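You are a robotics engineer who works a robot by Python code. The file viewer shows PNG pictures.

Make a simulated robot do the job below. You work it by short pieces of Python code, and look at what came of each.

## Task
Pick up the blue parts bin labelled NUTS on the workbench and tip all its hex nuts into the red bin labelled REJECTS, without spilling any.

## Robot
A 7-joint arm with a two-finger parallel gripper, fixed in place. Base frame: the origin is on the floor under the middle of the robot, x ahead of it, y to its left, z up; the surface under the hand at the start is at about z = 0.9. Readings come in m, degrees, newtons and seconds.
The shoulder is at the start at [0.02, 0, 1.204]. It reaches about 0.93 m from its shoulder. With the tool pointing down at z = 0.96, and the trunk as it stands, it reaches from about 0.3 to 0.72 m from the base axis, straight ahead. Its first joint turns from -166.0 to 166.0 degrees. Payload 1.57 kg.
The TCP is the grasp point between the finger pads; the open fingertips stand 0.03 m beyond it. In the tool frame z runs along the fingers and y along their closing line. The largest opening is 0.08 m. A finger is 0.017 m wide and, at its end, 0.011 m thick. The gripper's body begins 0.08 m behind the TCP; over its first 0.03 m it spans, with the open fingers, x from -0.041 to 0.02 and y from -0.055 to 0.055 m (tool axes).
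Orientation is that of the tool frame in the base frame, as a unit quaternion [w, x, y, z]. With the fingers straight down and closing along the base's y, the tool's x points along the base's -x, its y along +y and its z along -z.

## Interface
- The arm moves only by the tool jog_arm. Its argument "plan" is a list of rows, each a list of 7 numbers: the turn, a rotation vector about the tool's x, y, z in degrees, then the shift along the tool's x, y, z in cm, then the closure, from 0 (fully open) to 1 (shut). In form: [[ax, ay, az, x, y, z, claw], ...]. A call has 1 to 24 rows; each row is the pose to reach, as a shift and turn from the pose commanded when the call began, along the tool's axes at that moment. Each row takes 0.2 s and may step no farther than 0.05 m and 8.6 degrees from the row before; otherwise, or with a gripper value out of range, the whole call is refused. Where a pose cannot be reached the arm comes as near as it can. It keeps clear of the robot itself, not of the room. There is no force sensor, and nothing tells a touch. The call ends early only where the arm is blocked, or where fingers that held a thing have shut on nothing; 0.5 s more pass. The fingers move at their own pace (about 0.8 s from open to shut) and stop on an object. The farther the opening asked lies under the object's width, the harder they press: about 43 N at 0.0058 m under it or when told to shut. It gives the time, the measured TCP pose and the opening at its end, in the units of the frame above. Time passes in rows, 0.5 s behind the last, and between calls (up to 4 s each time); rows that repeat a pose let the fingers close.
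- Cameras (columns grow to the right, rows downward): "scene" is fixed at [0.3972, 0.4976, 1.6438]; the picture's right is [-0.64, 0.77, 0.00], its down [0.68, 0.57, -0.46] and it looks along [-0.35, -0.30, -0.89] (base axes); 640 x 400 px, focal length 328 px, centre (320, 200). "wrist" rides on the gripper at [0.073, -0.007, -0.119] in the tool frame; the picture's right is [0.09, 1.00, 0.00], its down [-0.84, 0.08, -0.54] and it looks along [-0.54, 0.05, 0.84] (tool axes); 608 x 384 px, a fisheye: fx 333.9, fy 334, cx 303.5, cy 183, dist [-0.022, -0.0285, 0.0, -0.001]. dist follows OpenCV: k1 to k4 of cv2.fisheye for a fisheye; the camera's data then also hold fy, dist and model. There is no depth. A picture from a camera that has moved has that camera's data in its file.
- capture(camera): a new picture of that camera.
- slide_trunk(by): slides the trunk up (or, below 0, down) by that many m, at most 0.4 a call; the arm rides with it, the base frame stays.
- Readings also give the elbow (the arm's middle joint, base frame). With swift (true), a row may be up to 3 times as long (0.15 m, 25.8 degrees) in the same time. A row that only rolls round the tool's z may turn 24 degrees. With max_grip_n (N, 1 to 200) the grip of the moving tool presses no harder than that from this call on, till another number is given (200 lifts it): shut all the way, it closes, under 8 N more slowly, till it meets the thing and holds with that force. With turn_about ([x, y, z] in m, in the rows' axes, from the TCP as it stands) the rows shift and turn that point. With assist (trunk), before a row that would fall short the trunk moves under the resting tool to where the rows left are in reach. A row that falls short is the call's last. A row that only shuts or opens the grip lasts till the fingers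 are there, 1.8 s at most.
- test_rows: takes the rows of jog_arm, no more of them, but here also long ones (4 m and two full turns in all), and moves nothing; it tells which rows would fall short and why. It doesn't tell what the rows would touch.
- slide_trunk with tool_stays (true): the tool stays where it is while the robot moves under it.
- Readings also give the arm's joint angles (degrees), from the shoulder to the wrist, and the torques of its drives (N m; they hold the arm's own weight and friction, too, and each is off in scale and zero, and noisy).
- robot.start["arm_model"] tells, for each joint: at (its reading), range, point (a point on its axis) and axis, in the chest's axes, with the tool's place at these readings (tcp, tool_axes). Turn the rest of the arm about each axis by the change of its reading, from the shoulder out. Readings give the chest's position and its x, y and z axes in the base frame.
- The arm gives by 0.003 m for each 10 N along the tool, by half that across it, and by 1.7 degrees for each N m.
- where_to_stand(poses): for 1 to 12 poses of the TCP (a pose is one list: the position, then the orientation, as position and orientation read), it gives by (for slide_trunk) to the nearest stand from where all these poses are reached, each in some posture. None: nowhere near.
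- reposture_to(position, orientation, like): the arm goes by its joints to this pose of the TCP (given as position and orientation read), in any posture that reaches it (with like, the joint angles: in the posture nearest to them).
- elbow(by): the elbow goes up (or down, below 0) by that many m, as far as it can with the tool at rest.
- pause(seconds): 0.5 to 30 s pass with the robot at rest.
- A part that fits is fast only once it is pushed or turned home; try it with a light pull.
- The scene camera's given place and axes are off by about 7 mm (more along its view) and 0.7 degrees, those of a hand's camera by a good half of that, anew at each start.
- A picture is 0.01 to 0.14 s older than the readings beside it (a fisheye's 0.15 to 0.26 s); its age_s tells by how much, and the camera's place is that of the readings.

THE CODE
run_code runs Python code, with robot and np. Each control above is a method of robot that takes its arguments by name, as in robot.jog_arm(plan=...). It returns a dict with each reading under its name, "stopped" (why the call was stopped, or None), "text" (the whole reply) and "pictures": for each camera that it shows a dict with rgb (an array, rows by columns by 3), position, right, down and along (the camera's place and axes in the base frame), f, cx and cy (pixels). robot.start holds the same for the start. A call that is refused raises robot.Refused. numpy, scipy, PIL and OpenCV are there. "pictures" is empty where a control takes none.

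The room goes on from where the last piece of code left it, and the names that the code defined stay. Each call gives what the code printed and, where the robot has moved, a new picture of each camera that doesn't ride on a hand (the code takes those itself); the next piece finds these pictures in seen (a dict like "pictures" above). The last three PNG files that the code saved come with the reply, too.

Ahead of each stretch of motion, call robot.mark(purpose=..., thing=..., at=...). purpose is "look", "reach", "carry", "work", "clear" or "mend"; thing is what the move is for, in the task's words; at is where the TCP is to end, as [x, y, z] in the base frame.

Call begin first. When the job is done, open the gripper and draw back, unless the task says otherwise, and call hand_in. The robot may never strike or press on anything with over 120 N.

Request:
begin()

```text
The code runs in /workdir/runs/start0.
time_s: 0.0
position: [0.3996, 0.2685, 1.3287]
orientation: [0.0, 0.0, 1.0, 0.0]
opening: 0.0797
joint angles: [-38.3, 14.5, -3.9, 79.6, 1.0, 85.9, 34.5]
joint torques: [0.21, -14.49, 0.63, -5.44, -0.04, -0.18, -0.29]
elbow: [0.1188, 0.0756, 1.5444]
trunk travel left (down, up): [-0.384, 0.096]
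chest position: [-0.0013, 0.0001, 1.2036]
chest axes: [[1.0, 0.0, 0.0], [0.0, 1.0, 0.0], [0.0, 0.0, 1.0]]
at 0 s; pictures: scene
```

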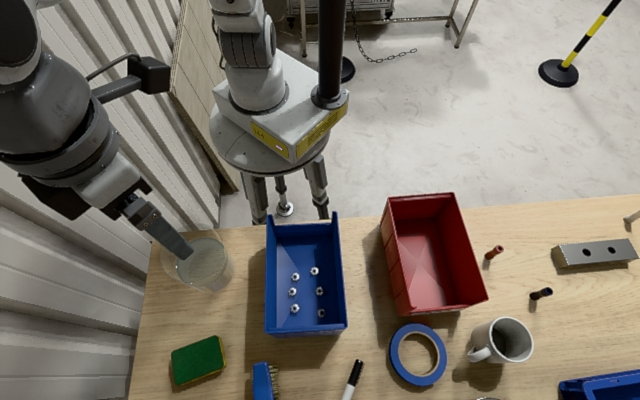

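```python
from PIL import Image
import cv2
print(robot.start.keys())
for k,v in robot.start.items():
    if k not in('pictures',): print(k,v)
s=robot.capture(camera='scene'); w=robot.capture(camera='wrist')
for r,n in((s,'scene'),(w,'wrist')):
    p=r['pictures'][n]
    print({k:v for k,v in p.items() if k!='rgb'})
S0=s['pictures']['scene'];W0=w['pictures']['wrist']
Image.fromarray(S0['rgb']).resize((1920,1200),Image.LANCZOS).save('s.png')
Image.fromarray(W0['rgb']).resize((1520,960),Image.LANCZOS).save('w.png')
```

```text
dict_keys(['stopped', 'text', 'time_s', 'position', 'orientation', 'opening', 'joint angles', 'joint torques', 'elbow', 'trunk travel left (down, up)', 'chest position', 'chest axes', 'pictures', 'arm_model'])
stopped None
text time_s: 0.0
position: [0.3996, 0.2685, 1.3287]
orientation: [0.0, 0.0, 1.0, 0.0]
opening: 0.0797
joint angles: [-38.3, 14.5, -3.9, 79.6, 1.0, 85.9, 34.5]
joint torques: [0.21, -14.49, 0.63, -5.44, -0.04, -0.18, -0.29]
elbow: [0.1188, 0.0756, 1.5444]
trunk travel left (down, up): [-0.384, 0.096]
chest position: [-0.0013, 0.0001, 1.2036]
chest axes: [[1.0, 0.0, 0.0], [0.0, 1.0, 0.0], [0.0, 0.0, 1.0]]
time_s 0.0
position [0.3996, 0.2685, 1.3287]
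orientation [0.0, 0.0, 1.0, 0.0]
opening 0.0797
joint angles [-38.3, 14.5, -3.9, 79.6, 1.0, 85.9, 34.5]
joint torques [0.21, -14.49, 0.63, -5.44, -0.04, -0.18, -0.29]
elbow [0.1188, 0.0756, 1.5444]
trunk travel left (down, up) [-0.384, 0.096]
chest position [-0.0013, 0.0001, 1.2036]
chest axes [[1.0, 0.0, 0.0], [0.0, 1.0, 0.0], [0.0, 0.0, 1.0]]
arm_model {'at': [-38.34, 14.53, -3.9, 79.63, 0.99, 85.87, 34.49], 'range': [[-164.0, 164.0], [-84.0, 118.0], [-147.0, 147.0], [2.0, 147.0], [-164.0, 164.0], [-115.0, 115.0], [-172.0, 172.0]], 'point': [[0.02, 0.0, -0.14], [0.02, 0.0, 0.0], [0.0413, 0.0168, 0.1045], [0.1182, 0.0747, 0.3399], [0.2093, 0.138, 0.3662], [0.3994, 0.2687, 0.3495], [0.3994, 0.2687, 0.2795]], 'axis': [[0.0, 0.0, -1.0], [-0.6204, 0.7843, 0.0], [0.1968, 0.1557, 0.968], [-0.5673, 0.8233, -0.0171], [0.822, 0.5649, -0.072], [-0.5664, 0.8242, 0.0001], [0.0, 0.0001, -1.0]], 'slides': [False, False, False, False, False, False, False], 'tcp': [0.3994, 0.2687, 0.1245], 'tool_axes': [[-1.0, -0.0001, 0.0], [-0.0001, 1.0, 0.0001], [0.0, 0.0001, -1.0]]}
{'position': array([0.3972, 0.4976, 1.6438]), 'right': array([-0.6427,  0.7662,  0.    ]), 'down': array([ 0.6789,  0.5695, -0.4634]), 'along': array([-0.355 , -0.2978, -0.8862]), 'f': 328.1, 'cx': 320.0, 'cy': 200.0, 'age_s': 0.049}
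{'position': array([0.3242, 0.2619, 1.4467]), 'right': array([-9.150e-02,  9.958e-01, -3.000e-04]), 'down': array([0.8361, 0.077 , 0.5432]), 'along': array([ 0.5409,  0.0494, -0.8396]), 'f': 333.9, 'cx': 303.5, 'cy': 183.0, 'fy': 334.0, 'dist': array([-0.022 , -0.0285,  0.    , -0.001 ]), 'model': 'fisheye', 'age_s': 0.168}
at 0 s; pictures: s.png, w.png
```

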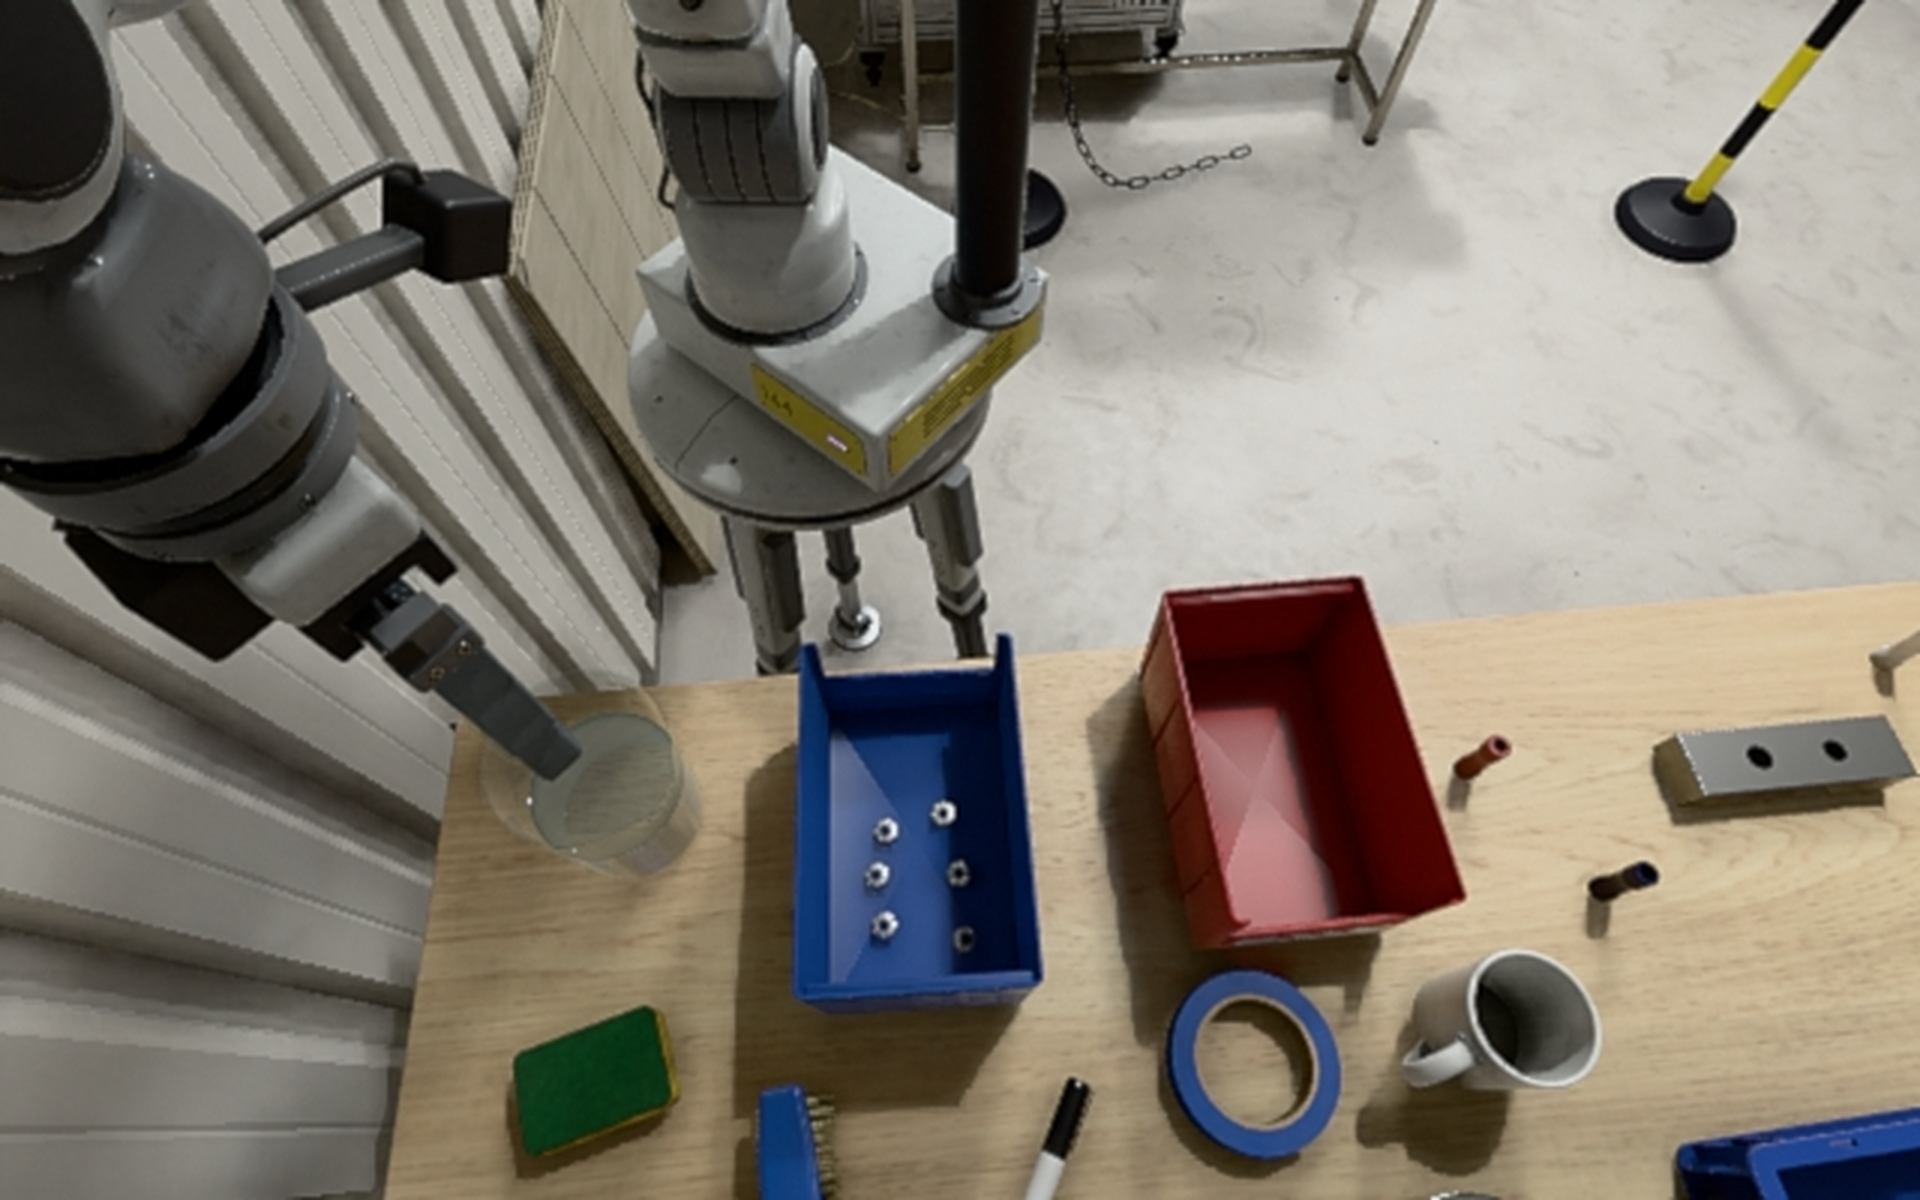

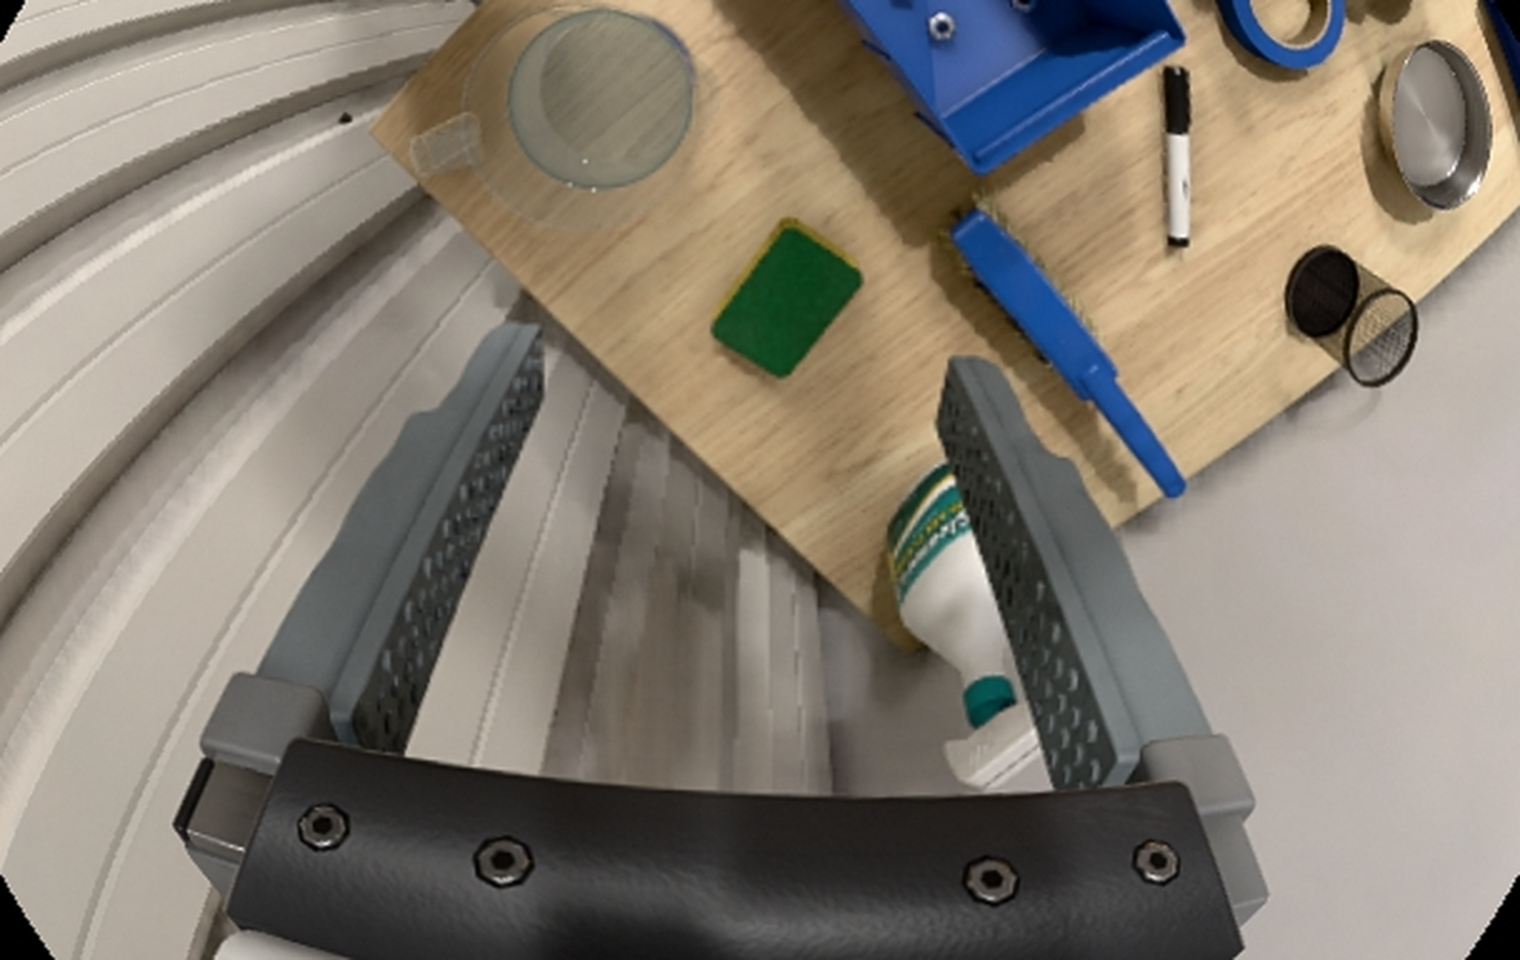

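```python
from scipy.spatial.transform import Rotation as Rot
def crop(p,x0,y0,x1,y1,k,name):
    im=Image.fromarray(p['rgb']).crop((x0,y0,x1,y1)).resize(((x1-x0)*k,(y1-y0)*k),Image.BICUBIC); im.save(name)
def ray(p,u,v):
    if p.get('model')=='fisheye':
        K=np.array([[p['f'],0,p['cx']],[0,p['fy'],p['cy']],[0,0,1.]])
        x,y=cv2.fisheye.undistortPoints(np.array([[[u,v]]],float),K,np.array(p['dist'],float))[0,0]
    else:
        x,y=(u-p['cx'])/p['f'],(v-p['cy'])/p['f']
    d=p['right']*x+p['down']*y+p['along']; return d/np.linalg.norm(d)
def atz(p,u,v,z):
    d=ray(p,u,v); return p['position']+d*(z-p['position'][2])/d[2]
def proj(p,X):
    X=np.atleast_2d(X)-p['position']
    c=np.stack([X@p['right'],X@p['down'],X@p['along']],1)
    if p.get('model')=='fisheye':
        r=np.hypot(c[:,0],c[:,1]); th=np.arctan2(r,c[:,2]); k=p['dist']
        td=th*(1+k[0]*th**2+k[1]*th**4+k[2]*th**6+k[3]*th**8)
        return np.stack([p['cx']+p['f']*td*c[:,0]/r,p['cy']+p['fy']*td*c[:,1]/r],1)
    return np.stack([p['cx']+p['f']*c[:,0]/c[:,2],p['cy']+p['f']*c[:,1]/c[:,2]],1)
def tri(obs):
    A=np.zeros((3,3));b=np.zeros(3)
    for p,u,v in obs:
        d=ray(p,u,v);M=np.eye(3)-np.outer(d,d);A+=M;b+=M@p['position']
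    X=np.linalg.solve(A,b)
    return X,[np.round(proj(p,X)[0]-[u,v],1) for p,u,v in obs]
crop(S0,245,195,365,350,8,'a.png')
crop(S0,370,180,500,330,8,'b.png')
crop(W0,320,0,500,90,8,'c.png')
```

```text
at 0 s; pictures: a.png, b.png, c.png
```

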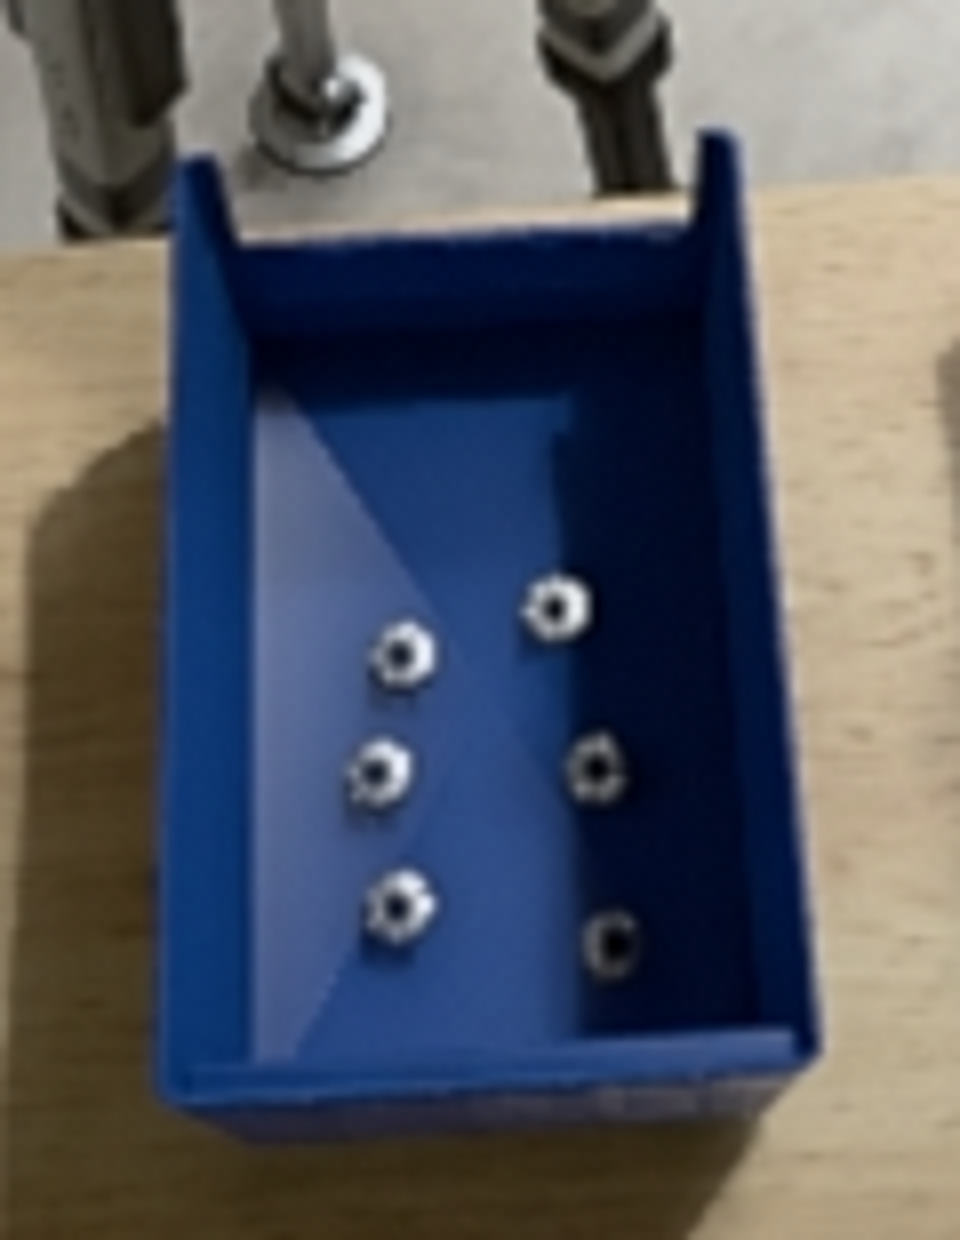

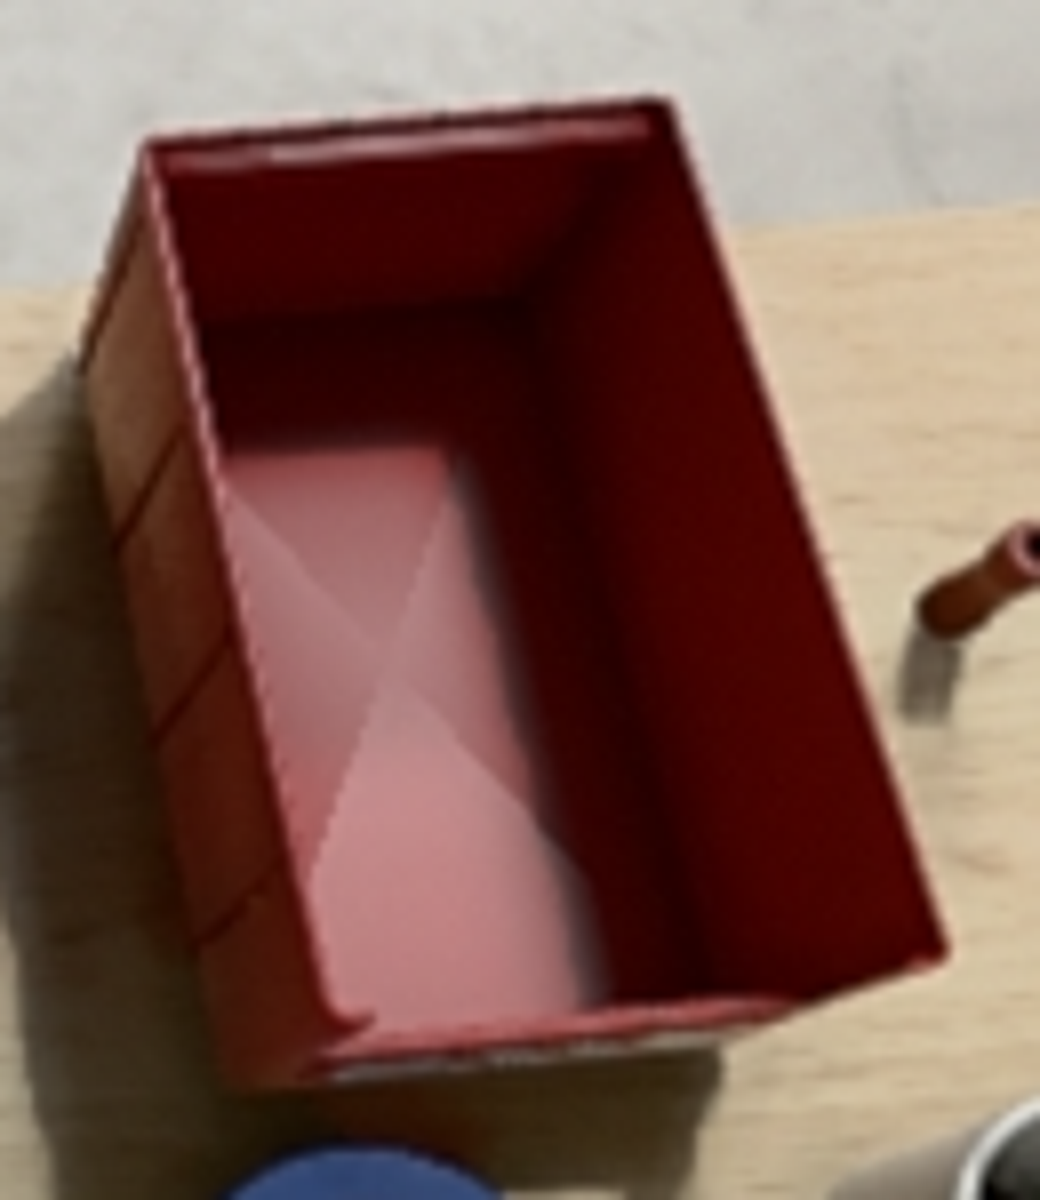

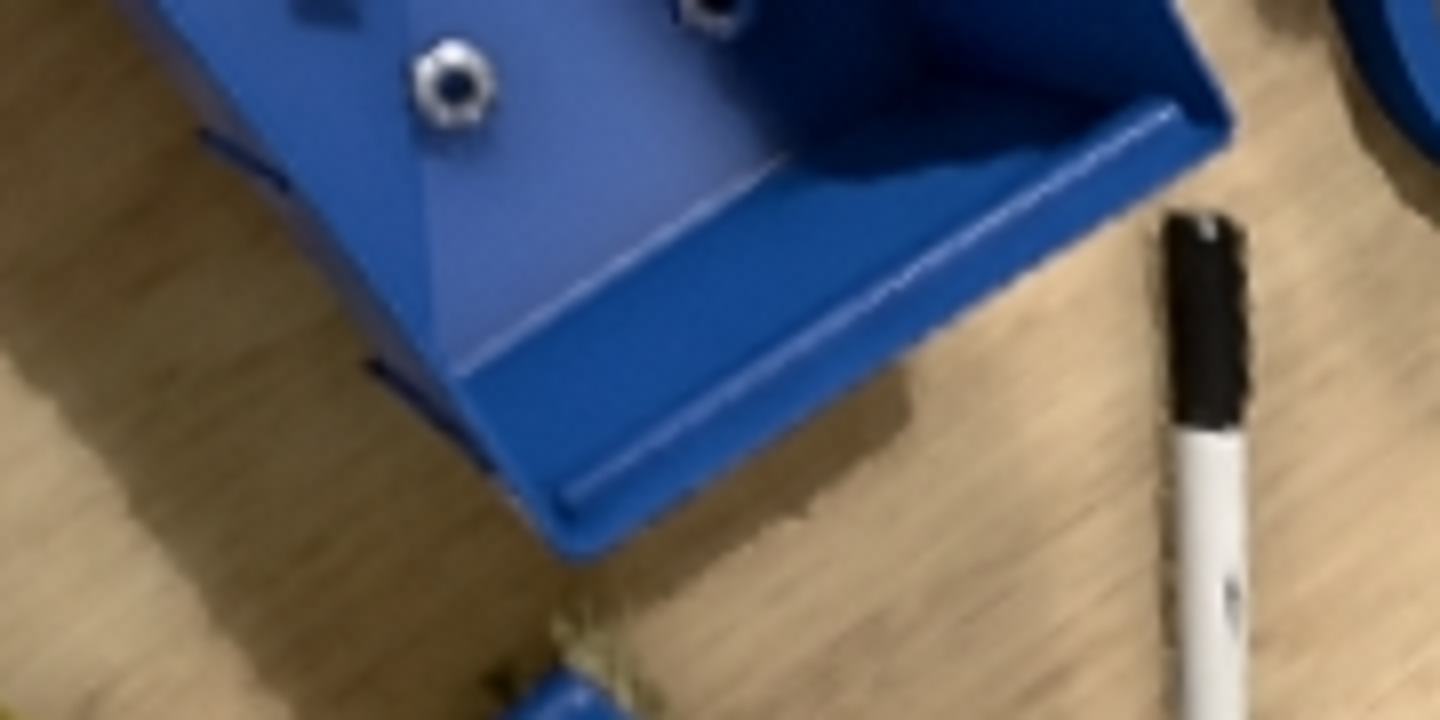

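```python
A=lambda x,y:(S0,245+x/8-.5,195+y/8-.5)
B=lambda x,y:(S0,370+x/8-.5,180+y/8-.5)
C=lambda x,y:(W0,320+x/8-.5,y/8-.5)
s3=lambda x,y:(S0,x/3-.5,y/3-.5)
w25=lambda x,y:(W0,x/2.5-.5,y/2.5-.5)
np.set_printoptions(precision=4,suppress=True)
for n,o in dict(bl=[A(160,1104),C(575,565)],br=[A(822,1058),C(1238,140)],nut=[A(398,906),C(454,85)],nut2=[A(615,942),C(715,0)],pen=[s3(1078,1080),C(1203,215)],
  sp1=[s3(655,1008),w25(790,226)],sp2=[s3(513,1058),w25(712,330)],sp3=[s3(530,1157),w25(783,380)],sp4=[s3(672,1100),w25(862,278)],brush=[s3(780,1090),w25(965,222)]).items():
    print(n,*tri(o))
for z in (0.9,0.975,0.985,1.0,1.02):
    print(z)
    for n,o in dict(bl=A(160,1104),br=A(822,1058),fl=A(178,160),fr=A(735,130),rl=B(143,140),rr=B(675,97),rfr=B(948,960),rfl=B(328,1030)).items():
        print('  ',n,atz(*o,z))
print('table')
for n,o in dict(e1=s3(660,686),e2=s3(1900,583),left=s3(455,725),left2=s3(388,1195),bbl=A(240,1145),bbr=A(760,1110),rb1=B(80,370),rb2=B(228,1092),rb3=B(722,1045)).items(): print(n,atz(*o,0.9))
```

```text
bl [0.4119 0.3844 1.0253] [array([ 0.8, -0.4]), array([-0.5,  0.9])]
br [0.3118 0.4895 1.0262] [array([ 0.3, -0.2]), array([-0.2,  0.4])]
nut [0.3382 0.3773 0.9108] [array([ 0.6, -0.4]), array([-0.4,  0.7])]
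nut2 [0.3087 0.4279 0.9123] [array([ 0.2, -0.2]), array([-0.2,  0.3])]
pen [0.329  0.5437 0.9153] [array([ 0.8, -0.7]), array([-0.4,  1. ])]
sp1 [0.4813 0.2957 0.9215] [array([ 0., -0.]), array([-0.,  0.])]
sp2 [0.5602 0.2494 0.9263] [array([ 1. , -0.3]), array([-0.7,  0.9])]
sp3 [0.5908 0.3027 0.9286] [array([-0.3,  0.1]), array([ 0.2, -0.2])]
sp4 [0.5113 0.3471 0.9252] [array([-0.,  0.]), array([-0., -0.])]
brush [0.4578 0.4014 0.9525] [array([ 0.9, -0.5]), array([-0.6,  0.9])]
0.9
   bl [0.4165 0.3608 0.9   ]
   br [0.2952 0.4877 0.9   ]
   fl [0.2162 0.1719 0.9   ]
   fr [0.0961 0.2988 0.9   ]
   rl [-0.0187  0.3748  0.9   ]
   rr [-0.1426  0.4979  0.9   ]
   rfr [0.0508 0.6912 0.9   ]
   rfl [0.1765 0.5702 0.9   ]
0.975
   bl [0.4146 0.3746 0.975 ]
   br [0.3055 0.4887 0.975 ]
   fl [0.2344 0.2048 0.975 ]
   fr [0.1265 0.3189 0.975 ]
   rl [0.0232 0.3871 0.975 ]
   rr [-0.0882  0.4978  0.975 ]
   rfr [0.0857 0.6717 0.975 ]
   rfl [0.1988 0.5629 0.975 ]
0.985
   bl [0.4143 0.3764 0.985 ]
   br [0.3068 0.4888 0.985 ]
   fl [0.2368 0.2091 0.985 ]
   fr [0.1306 0.3215 0.985 ]
   rl [0.0288 0.3888 0.985 ]
   rr [-0.0809  0.4978  0.985 ]
   rfr [0.0904 0.6691 0.985 ]
   rfl [0.2017 0.5619 0.985 ]
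1.0
   bl [0.4139 0.3792 1.    ]
   br [0.3089 0.489  1.    ]
   fl [0.2405 0.2157 1.    ]
   fr [0.1366 0.3255 1.    ]
   rl [0.0372 0.3913 1.    ]
   rr [-0.07    0.4978  1.    ]
   rfr [0.0973 0.6652 1.    ]
   rfl [0.2062 0.5604 1.    ]
1.02
   bl [0.4134 0.3829 1.02  ]
   br [0.3116 0.4893 1.02  ]
   fl [0.2454 0.2245 1.02  ]
   fr [0.1447 0.3309 1.02  ]
   rl [0.0484 0.3946 1.02  ]
   rr [-0.0555  0.4978  1.02  ]
   rfr [0.1067 0.66   1.02  ]
   rfl [0.2121 0.5585 1.02  ]
table
e1 [0.317  0.1091 0.9   ]
e2 [-0.434   0.8553  0.9   ]
left [0.4452 0.0088 0.9   ]
left2 [0.6708 0.2418 0.9   ]
bbl [0.4102 0.3839 0.9   ]
bbr [0.3159 0.4831 0.9   ]
rb1 [0.06   0.4056 0.9   ]
rb2 [0.2075 0.5583 0.9   ]
rb3 [0.111  0.6545 0.9   ]
at 0 s; pictures: none, as the robot has not moved
```

```python
ang=np.radians(43.4)
U=np.array([np.cos(ang),np.sin(ang),0]);V=np.array([-np.sin(ang),np.cos(ang),0]);Z=np.array([0,0,1.])
RB=np.stack([U,V,Z],1)
b=lambda X:RB.T@X
def atplane(p,u,v,n,c):
    d=ray(p,u,v); return p['position']+d*(c-n@p['position'])/(n@d)
for n,o in dict(bl=A(160,1104),br=A(822,1058),fl=A(178,160),fr=A(735,130),rl=B(143,140),rr=B(675,97),rfr=B(948,960),rfl=B(328,1030)).items():
    print(n,b(atz(*o,1.025)))
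print('lip',b(atplane(*A(243,245),U,0.337)),b(atplane(*A(690,222),U,0.337)))
print('floor front',b(atz(*A(252,340),0.903)),b(atz(*A(700,310),0.903)))
print('ribs blue',b(atz(*C(205,133),.9)),b(atz(*C(372,365),.9)))
print('ribs red',[b(atz(*B(*q),.9)) for q in((82,368),(118,548),(158,738),(198,942))])
print('rib tops',[b(atplane(*B(*q),V,.255)) for q in((135,225),(185,432),(228,655),(270,885))])
print('mast base',[atz(*s3(987,290),z) for z in(1.0,1.04,1.08)],'arm base',[atz(*s3(775,275),z) for z in(.96,1.0,1.04,1.08)])
print('water',tri([s3(607,787),w25(601,98)]), b(tri([s3(607,787),w25(601,98)])[0]))
X,e=tri([s3(572,770),w25(578,118)]);print('jug rim',b(X),e, b(atz(*s3(665,745),X[2])))
print('mug',b(atz(*s3(1535,1020),1.0)),'other blue',b(atz(*s3(1680,1150),.93)))
# black box of gripper
p0=np.array(robot.start['position']);R0=np.diag([-1.,1,-1])
for q in((68,535),(110,590),(218,660),(272,622)):
    print(q,[R0.T@(atplane(*s3(*q),np.array([0,1.,0]),p0[1]+y)-p0) for y in(-.02,0,.02)])
for q in((510,200),(505,272),(440,280),(385,185),(450,170)):
    print('cam',q,[R0.T@(atplane(*s3(*q),np.array([0,1.,0]),p0[1]+y)-p0) for y in(-.025,.01)])
crop(S0,540,350,640,400,10,'a.png');crop(S0,0,30,250,310,5,'b.png')
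```

```text
bl [ 0.564  -0.0051  1.025 ]
br [0.5632 0.141  1.025 ]
fl [ 0.3349 -0.0047  1.025 ]
fr [0.3349 0.1406 1.025 ]
rl [0.3089 0.2521 1.025 ]
rr [0.3043 0.3973 1.025 ]
rfr [0.5317 0.4037 1.025 ]
rfl [0.5386 0.2587 1.025 ]
lip [0.337  0.0058 0.9726] [0.337  0.1302 0.9715]
floor front [0.3378 0.     0.903 ] [0.3362 0.1352 0.903 ]
ribs blue [ 0.4856 -0.0035  0.9   ] [ 0.5454 -0.0046  0.9   ]
ribs red [array([0.3216, 0.2542, 0.9   ]), array([0.3798, 0.2565, 0.9   ]), array([0.4373, 0.2594, 0.9   ]), array([0.4947, 0.2615, 0.9   ])]
rib tops [array([0.3171, 0.255 , 0.9901]), array([0.3848, 0.255 , 1.005 ]), array([0.4459, 0.255 , 1.0091]), array([0.5028, 0.255 , 1.0108])]
mast base [array([-0.1134,  0.0987,  1.    ]), array([-0.0816,  0.1235,  1.04  ]), array([-0.0499,  0.1483,  1.08  ])] arm base [array([-0.0308, -0.0923,  0.96  ]), array([-0.0057, -0.0578,  1.    ]), array([ 0.0193, -0.0233,  1.04  ]), array([0.0444, 0.0112, 1.08  ])]
water (array([0.3983, 0.177 , 0.9722]), [array([ 1.1, -0.3]), array([-0.8,  1.3])]) [ 0.411  -0.145   0.9722]
jug rim [ 0.4119 -0.1526  1.0158] [array([ 1.9, -0.5]), array([-1.4,  2.4])] [ 0.399  -0.0963  1.0158]
mug [0.5997 0.4374 1.    ] other blue [0.6765 0.542  0.93  ]
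(68, 535) [array([-0.0417, -0.02  , -0.1087]), array([-0.0381,  0.    , -0.1253]), array([-0.0346,  0.02  , -0.1419])]
(110, 590) [array([-0.0473, -0.02  , -0.0883]), array([-0.0433,  0.    , -0.1065]), array([-0.0393,  0.02  , -0.1247])]
(218, 660) [array([-0.0481, -0.02  , -0.045 ]), array([-0.044 ,  0.    , -0.0667]), array([-0.04  ,  0.02  , -0.0884])]
(272, 622) [array([-0.0307, -0.02  , -0.0438]), array([-0.0281,  0.    , -0.0656]), array([-0.0254,  0.02  , -0.0874])]
cam (510, 200) [array([ 0.0996, -0.025 , -0.1141]), array([ 0.0862,  0.01  , -0.1418])]
cam (505, 272) [array([ 0.088 , -0.025 , -0.0949]), array([ 0.0762,  0.01  , -0.1253])]
cam (440, 280) [array([ 0.0699, -0.025 , -0.1052]), array([ 0.0606,  0.01  , -0.1341])]
cam (385, 185) [array([ 0.0708, -0.025 , -0.1375]), array([ 0.0614,  0.01  , -0.162 ])]
cam (450, 170) [array([ 0.088 , -0.025 , -0.1316]), array([ 0.0762,  0.01  , -0.1568])]
at 0 s; pictures: a.png, b.png
```

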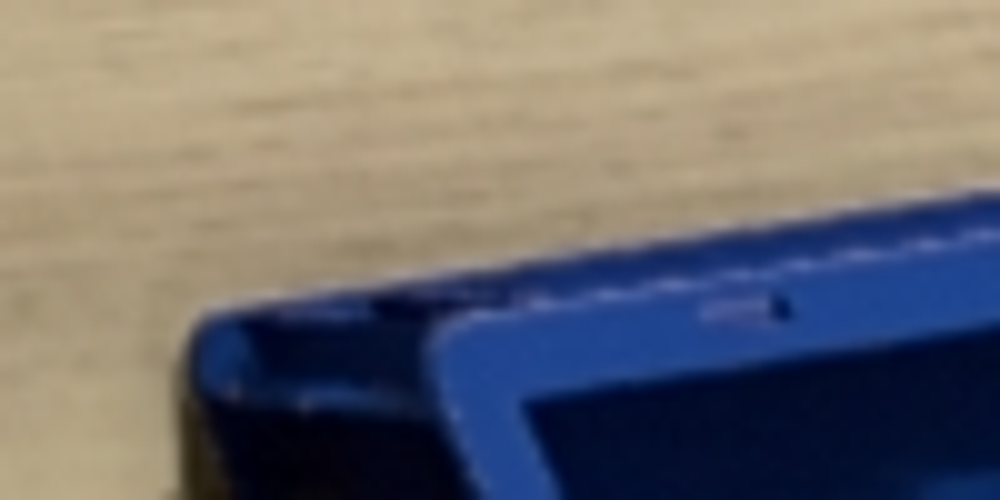

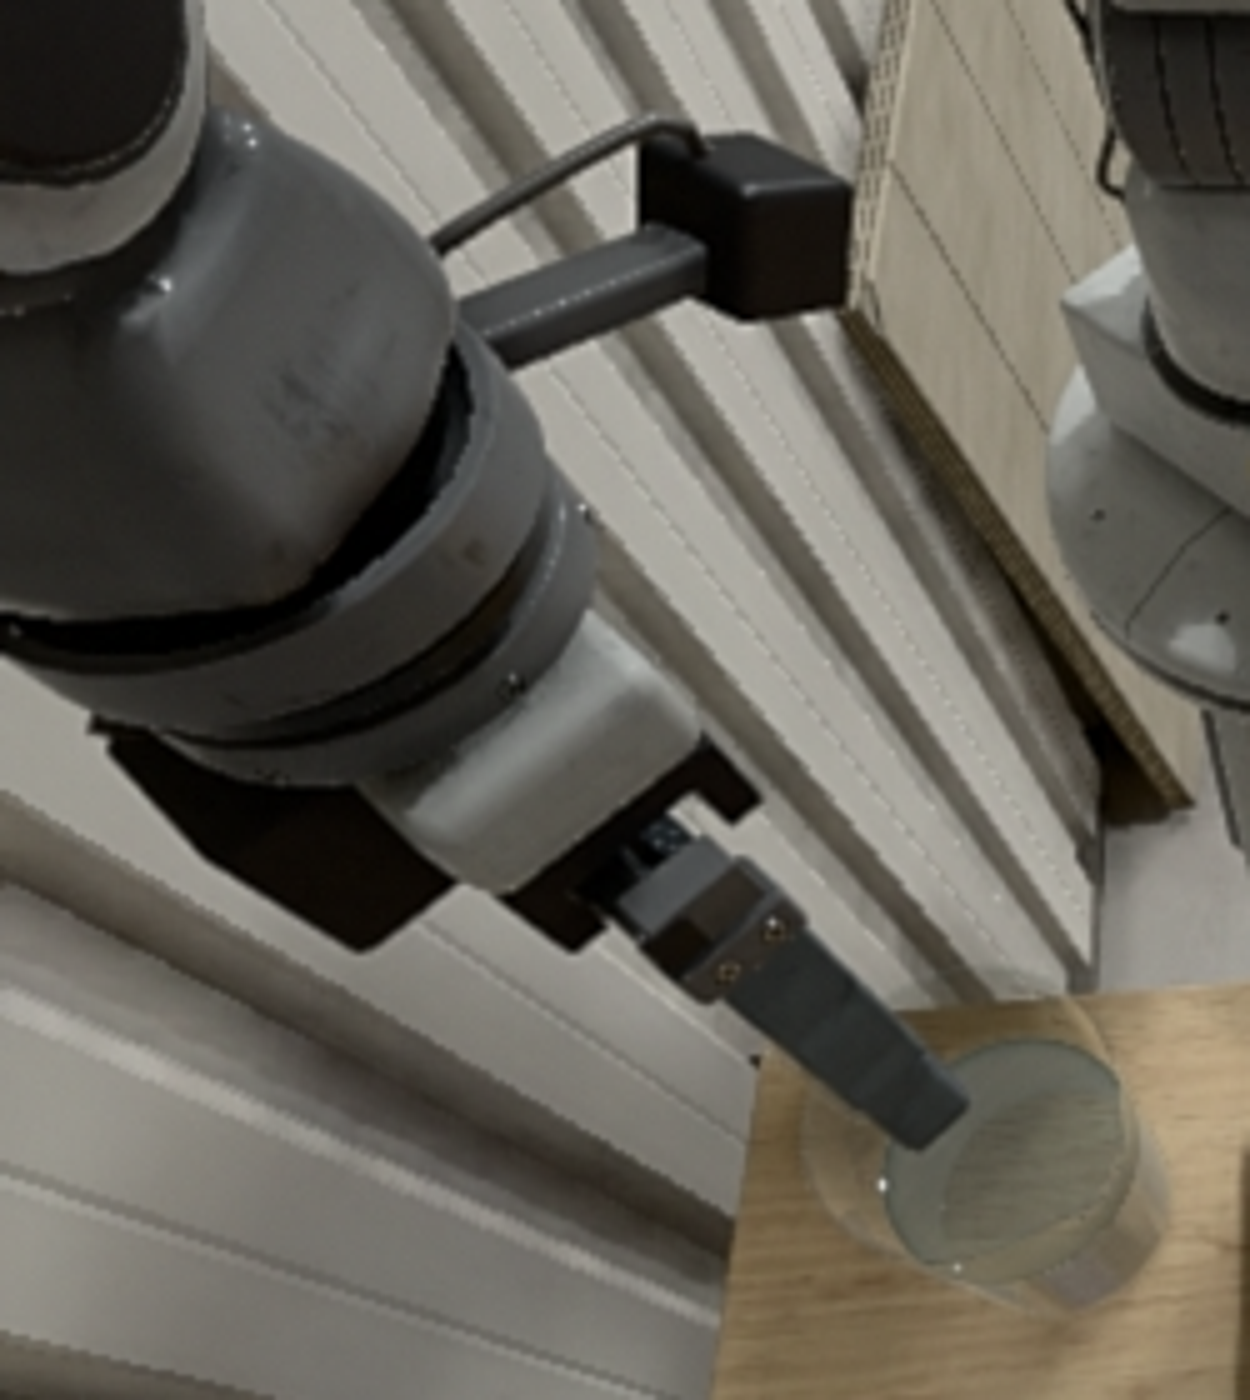

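```python
from scipy.spatial.transform import Slerp
from scipy.interpolate import PchipInterpolator
AM=robot.start['arm_model'];q0=np.array(AM['at']);rng=np.array(AM['range'])
def fk(q,chest=np.array(robot.start['chest position'])):
    R=np.eye(3);t=np.zeros(3);pts=[];axs=[]
    for i in range(7):
        a=np.array(AM['axis'][i]);a=a/np.linalg.norm(a);p=np.array(AM['point'][i])
        pts.append(R@p+t+chest);axs.append(R@a)
        Ri=Rot.from_rotvec(a*np.radians(q[i]-q0[i])).as_matrix()
        t=t+R@(p-Ri@p);R=R@Ri
    return R@np.array(AM['tcp'])+t+chest,R@np.array(AM['tool_axes']).T,np.array(pts),np.array(axs)
def ik(p,R,q):
    q=q.copy()
    for it in range(80):
        pp,RR,pts,axs=fk(q)
        e=np.r_[p-pp,0.3*Rot.from_matrix(R@RR.T).as_rotvec()]
        if np.linalg.norm(e)<1e-5:break
        J=np.vstack([np.cross(axs,pp-pts).T,0.3*axs.T])
        dq=J.T@np.linalg.solve(J@J.T+1e-5*np.eye(6),e)
        q=np.clip(q+np.degrees(dq),rng[:,0],rng[:,1])
    return q,np.linalg.norm(e)
def q2R(q):return Rot.from_quat([q[1],q[2],q[3],q[0]]).as_matrix()
def R2q(R):
    q=Rot.from_matrix(R).as_quat();return [q[3],q[0],q[1],q[2]]
def rows(poses,p0,R0):
    return [list(map(float,np.r_[np.degrees(Rot.from_matrix(R0.T@R).as_rotvec()),100*R0.T@(p-p0),c])) for p,R,c in poses]
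# bin frame: origin at the lip's middle, x to the back, y = +v, z up
LIP0=np.array([0.335,0.068,0.972])
def grasp_rel(lean=40,u=0.458,v=-0.003,z=1.002):
    l=np.radians(lean);tz=np.array([-np.sin(l),0,-np.cos(l)]);ty=np.array([0,1.,0])
    return np.array([u,v,z])-LIP0,np.stack([np.cross(ty,tz),ty,tz],1)
def binR(yaw,tilt,roll=0): return Rot.from_euler('ZXY',[yaw,roll,-tilt],degrees=True).as_matrix()
def tool(k,g):
    Rb=binR(*k[3:]);return RB@(np.array(k[:3])+Rb@g[0]),RB@Rb@g[1]
keys=np.array([[.335,.068,.972,0,0],[.335,.068,1.03,0,0],[.338,.09,1.10,8,6],[.36,.17,1.13,35,20],[.40,.28,1.125,70,40],[.421,.335,1.11,88,62],[.421,.34,1.075,88,90],[.421,.345,1.06,88,110],[.421,.35,1.06,88,130]])
g=grasp_rel()
q=q0.copy();pg,Rg=tool(keys[0],g)
sl=Slerp([0,1],Rot.from_matrix([R0,Rg]))
for t in np.linspace(0,1,10): q,e=ik(p0+(pg-p0)*t,sl(t).as_matrix(),q)
f=PchipInterpolator(np.arange(len(keys)),keys)
for t in np.arange(0,len(keys)-.99,.25):
    p,R=tool(f(t),g);q,e=ik(p,R,q)
    if t%1==0:print(t,np.round(q),round(e,4),'tcp',b(p),'wrist',b(fk(q)[2][5]))
r=robot.test_rows(plan=rows([(*tool(k,g),0) for k in keys],p0,R0));print(r['text'])
```

```text
0.0 [-41.  56.   5.  77.  -3.  87.   4.] 0.0 tcp [ 0.458 -0.003  1.002] wrist [ 0.6026 -0.003   1.1744]
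1.0 [-41.  50.   6.  77.  -3.  93.   4.] 0.0 tcp [ 0.458 -0.003  1.06 ] wrist [ 0.6026 -0.003   1.2324]
2.0 [-45.  41.   8.  76.  -5.  97.   2.] 0.0 tcp [0.4659 0.0363 1.1427] wrist [0.5905 0.0538 1.3292]
3.0 [-58.  38.  16.  68. -12.  95.  -6.] 0.0 tcp [0.487  0.1723 1.2003] wrist [0.55   0.2164 1.4117]
4.0 [-65.  39.  26.  61. -16.  83. -26.] 0.0 tcp [0.4923 0.3261 1.227 ] wrist [0.4923 0.3261 1.452 ]
5.0 [-53.  37.  38.  72.  -5.  63. -48.] 0.0 tcp [0.493  0.3638 1.2327] wrist [0.4901 0.2795 1.4413]
6.0 [-20.  41.  59.  98.  18.  37. -79.] 0.0 tcp [0.4909 0.3075 1.198 ] wrist [0.4849 0.1353 1.3426]
7.0 [  -4.   63.   72.  106.   23.   28. -101.] 0.0 tcp [0.4895 0.2723 1.1653] wrist [0.4821 0.061  1.2423]
8.0 [   3.   87.   77.  107.   22.   30. -116.] 0.0 tcp [0.4884 0.2455 1.1349] wrist [0.4805 0.0207 1.1349]
every row is in reach
at 0 s; pictures: scene
```

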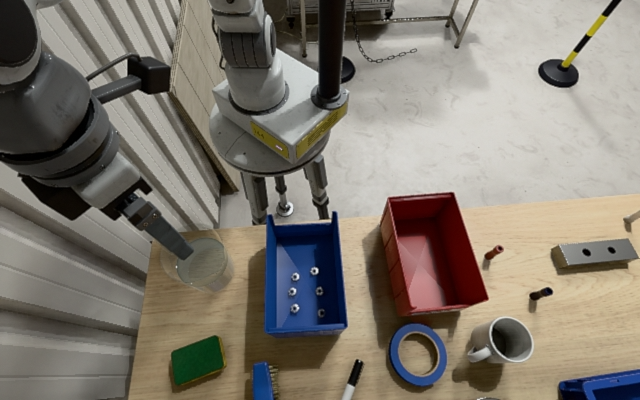

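```python
for q_ in((662,585),(655,680),(715,572)): print('wall foot',b(atz(*s3(*q_),0.0)))
for q_ in((820,590),(830,780)): print('wall foot w',b(atz(*w25(*q_),0.0)))
def sim(keys,g):
    q=q0.copy();pg,Rg=tool(keys[0],g)
    sl=Slerp([0,1],Rot.from_matrix([R0,Rg]))
    for t in np.linspace(0,1,10): q,e=ik(p0+(pg-p0)*t,sl(t).as_matrix(),q)
    f=PchipInterpolator(np.arange(len(keys)),keys)
    for t in np.arange(0,len(keys)-.99,.25):
        p,R=tool(f(t),g);q,e=ik(p,R,q)
        if t%1==0:print(t,np.round(q),round(e,4),'elbow',b(fk(q)[2][3]),'wrist',b(fk(q)[2][5]))
sim(keys,grasp_rel())
print()
sim(keys,grasp_rel(lean=45,z=1.004))
print()
sim(keys,grasp_rel(v=0.139))
```

```text
wall foot [-0.2967 -0.4266  0.    ]
wall foot [-0.1005 -0.4233  0.    ]
wall foot [-0.3192 -0.3276  0.    ]
wall foot w [ 1.5231 -0.7257  0.    ]
wall foot w [ 2.1736 -1.1496  0.    ]
0.0 [-41.  56.   5.  77.  -3.  87.   4.] 0.0 elbow [ 0.3297 -0.0226  1.3791] wrist [ 0.6026 -0.003   1.1744]
1.0 [-41.  50.   6.  77.  -3.  93.   4.] 0.0 elbow [ 0.3109 -0.0225  1.4093] wrist [ 0.6026 -0.003   1.2324]
2.0 [-45.  41.   8.  76.  -5.  97.   2.] 0.0 elbow [ 0.2762 -0.0006  1.4519] wrist [0.5905 0.0538 1.3292]
3.0 [-58.  38.  16.  68. -12.  95.  -6.] 0.0 elbow [0.2525 0.0572 1.4659] wrist [0.55   0.2164 1.4117]
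4.0 [-65.  39.  26.  61. -16.  83. -26.] 0.0 elbow [0.2417 0.094  1.4631] wrist [0.4923 0.3261 1.452 ]
5.0 [-53.  37.  38.  72.  -5.  63. -48.] 0.0 elbow [0.2434 0.0456 1.4766] wrist [0.4901 0.2795 1.4413]
6.0 [-20.  41.  59.  98.  18.  37. -79.] 0.0 elbow [ 0.2533 -0.0844  1.4647] wrist [0.4849 0.1353 1.3426]
7.0 [  -4.   63.   72.  106.   23.   28. -101.] 0.0 elbow [ 0.2855 -0.1924  1.3603] wrist [0.4821 0.061  1.2423]
8.0 [   3.   87.   77.  107.   22.   30. -116.] 0.0 elbow [ 0.2865 -0.2499  1.2123] wrist [0.4805 0.0207 1.1349]

0.0 [-41.  59.   6.  73.  -3.  94.   4.] 0.0 elbow [ 0.3391 -0.0224  1.3609] wrist [ 0.6171 -0.003   1.1631]
1.0 [-41.  53.   6.  73.  -3.  99.   4.] 0.0 elbow [ 0.322  -0.0224  1.3923] wrist [ 0.6171 -0.003   1.2211]
2.0 [-45.  44.   8.  72.  -5. 103.   2.] 0.0 elbow [0.2896 0.0012 1.4368] wrist [0.6059 0.056  1.3195]
3.0 [-59.  42.  15.  63. -13. 102.  -6.] 0.0 elbow [0.2659 0.0659 1.4505] wrist [0.5643 0.2264 1.4061]
4.0 [-68.  42.  25.  56. -19.  90. -25.] 0.0 elbow [0.2491 0.1098 1.4491] wrist [0.4986 0.3434 1.4527]
5.0 [-56.  38.  36.  68.  -9.  68. -45.] 0.0 elbow [0.2452 0.0596 1.4717] wrist [0.4907 0.2963 1.4488]
6.0 [-24.  38.  56.  96.  15.  40. -75.] 0.0 elbow [ 0.2458 -0.0666  1.4755] wrist [0.4853 0.1465 1.3571]
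7.0 [ -6.  57.  70. 105.  22.  30. -97.] 0.0 elbow [ 0.2786 -0.176   1.3878] wrist [0.4823 0.0666 1.2597]
8.0 [   2.   82.   76.  107.   22.   30. -113.] 0.0 elbow [ 0.2866 -0.2466  1.2435] wrist [0.4805 0.02   1.1533]

0.0 [-52.  59.  10.  71.   2.  89.  16.] 0.0 elbow [0.3341 0.0417 1.362 ] wrist [0.6026 0.139  1.1744]
1.0 [-52.  53.  11.  71.   3.  94.  17.] 0.0 elbow [0.3179 0.0381 1.3922] wrist [0.6026 0.139  1.2324]
2.0 [-56.  44.  13.  72.   0.  98.  17.] 0.0 elbow [0.2788 0.0554 1.4398] wrist [0.5707 0.1944 1.3292]
3.0 [-69.  37.  20.  72.  -9.  94.  10.] 0.0 elbow [0.2255 0.1006 1.4738] wrist [0.4686 0.3327 1.4117]
4.0 [-71.  27.  30.  81. -14.  75. -12.] 0.0 elbow [0.1753 0.0923 1.5095] wrist [0.3589 0.3747 1.452 ]
5.0 [-52.  18.  40.  99.   4.  51. -44.] 0.0 elbow [0.1426 0.0294 1.5388] wrist [0.3482 0.2845 1.4413]
6.0 [ -13.   18.   63.  124.   56.   32. -105.] 0.0 elbow [ 0.1399 -0.0508  1.5403] wrist [0.343  0.1402 1.3426]
7.0 [   2.   45.   72.  134.   76.   25. -147.] 0.0 elbow [ 0.2211 -0.1791  1.4486] wrist [0.3402 0.066  1.2423]
8.0 [   6.   70.   65.  134.   75.   33. -169.] 0.0 elbow [ 0.2592 -0.2537  1.3152] wrist [0.3386 0.0256 1.1349]
at 0 s; pictures: none, as the robot has not moved
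```

```python
cmd=[p0.copy(),R0.copy(),0.0]
def show(r):
    print('stopped',r['stopped'],'t',r['time_s'],'tcp(b)',b(np.array(r['position'])),'open',r['opening'])
    print(' err mm',1000*(np.array(r['position'])-cmd[0]),'deg',np.degrees(Rot.from_matrix(q2R(r['orientation'])@cmd[1].T).magnitude()))
    print(' q',r['joint angles'],'elbow(b)',b(np.array(r['elbow'])),'tau',r['joint torques'],'chest',r['chest position'])
def go(poses,**kw):
    r=robot.jog_arm(plan=rows(poses,cmd[0],cmd[1]),**kw)
    cmd[:]=[poses[-1][0].copy(),poses[-1][1].copy(),poses[-1][2]]
    show(r);return r
def line(p,R,c,n,start=None):
    ps,Rs,cs=start or cmd
    sl=Slerp([0,1],Rot.from_matrix([Rs,R]));out=[]
    for i in range(1,n+1):
        s=.5-.5*np.cos(np.pi*i/n)
        out.append((ps+(p-ps)*s,sl(min(s,1)).as_matrix(),cs+(c-cs)*s))
    return out
g=grasp_rel(lean=42,z=1.003)
pg,Rg=tool(keys[0],g)
pre=pg+0.085*Z+0.015*U
robot.mark(purpose='reach',thing='blue parts bin labelled NUTS',at=pg.tolist())
r=go(line(pre,Rg,0.35,13))
W1=robot.capture(camera='wrist')['pictures']['wrist']
Image.fromarray(W1['rgb']).resize((1824,1152),Image.BICUBIC).save('w.png')
```

```text
stopped None t 3.1 tcp(b) [ 0.4732 -0.0038  1.0871] open 0.051
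 err mm [ 0.6689 -0.4127 -0.9   ] deg 0.27405429414365134
 q [-40.7, 51.2, 6.6, 70.6, -2.8, 100.5, 3.8] elbow(b) [ 0.3149 -0.0252  1.4042] tau [0.56, -23.31, 1.66, -3.8, 0.03, 0.43, -0.29] chest [-0.0013, 0.0, 1.2036]
at 3 s; pictures: scene, w.png
```

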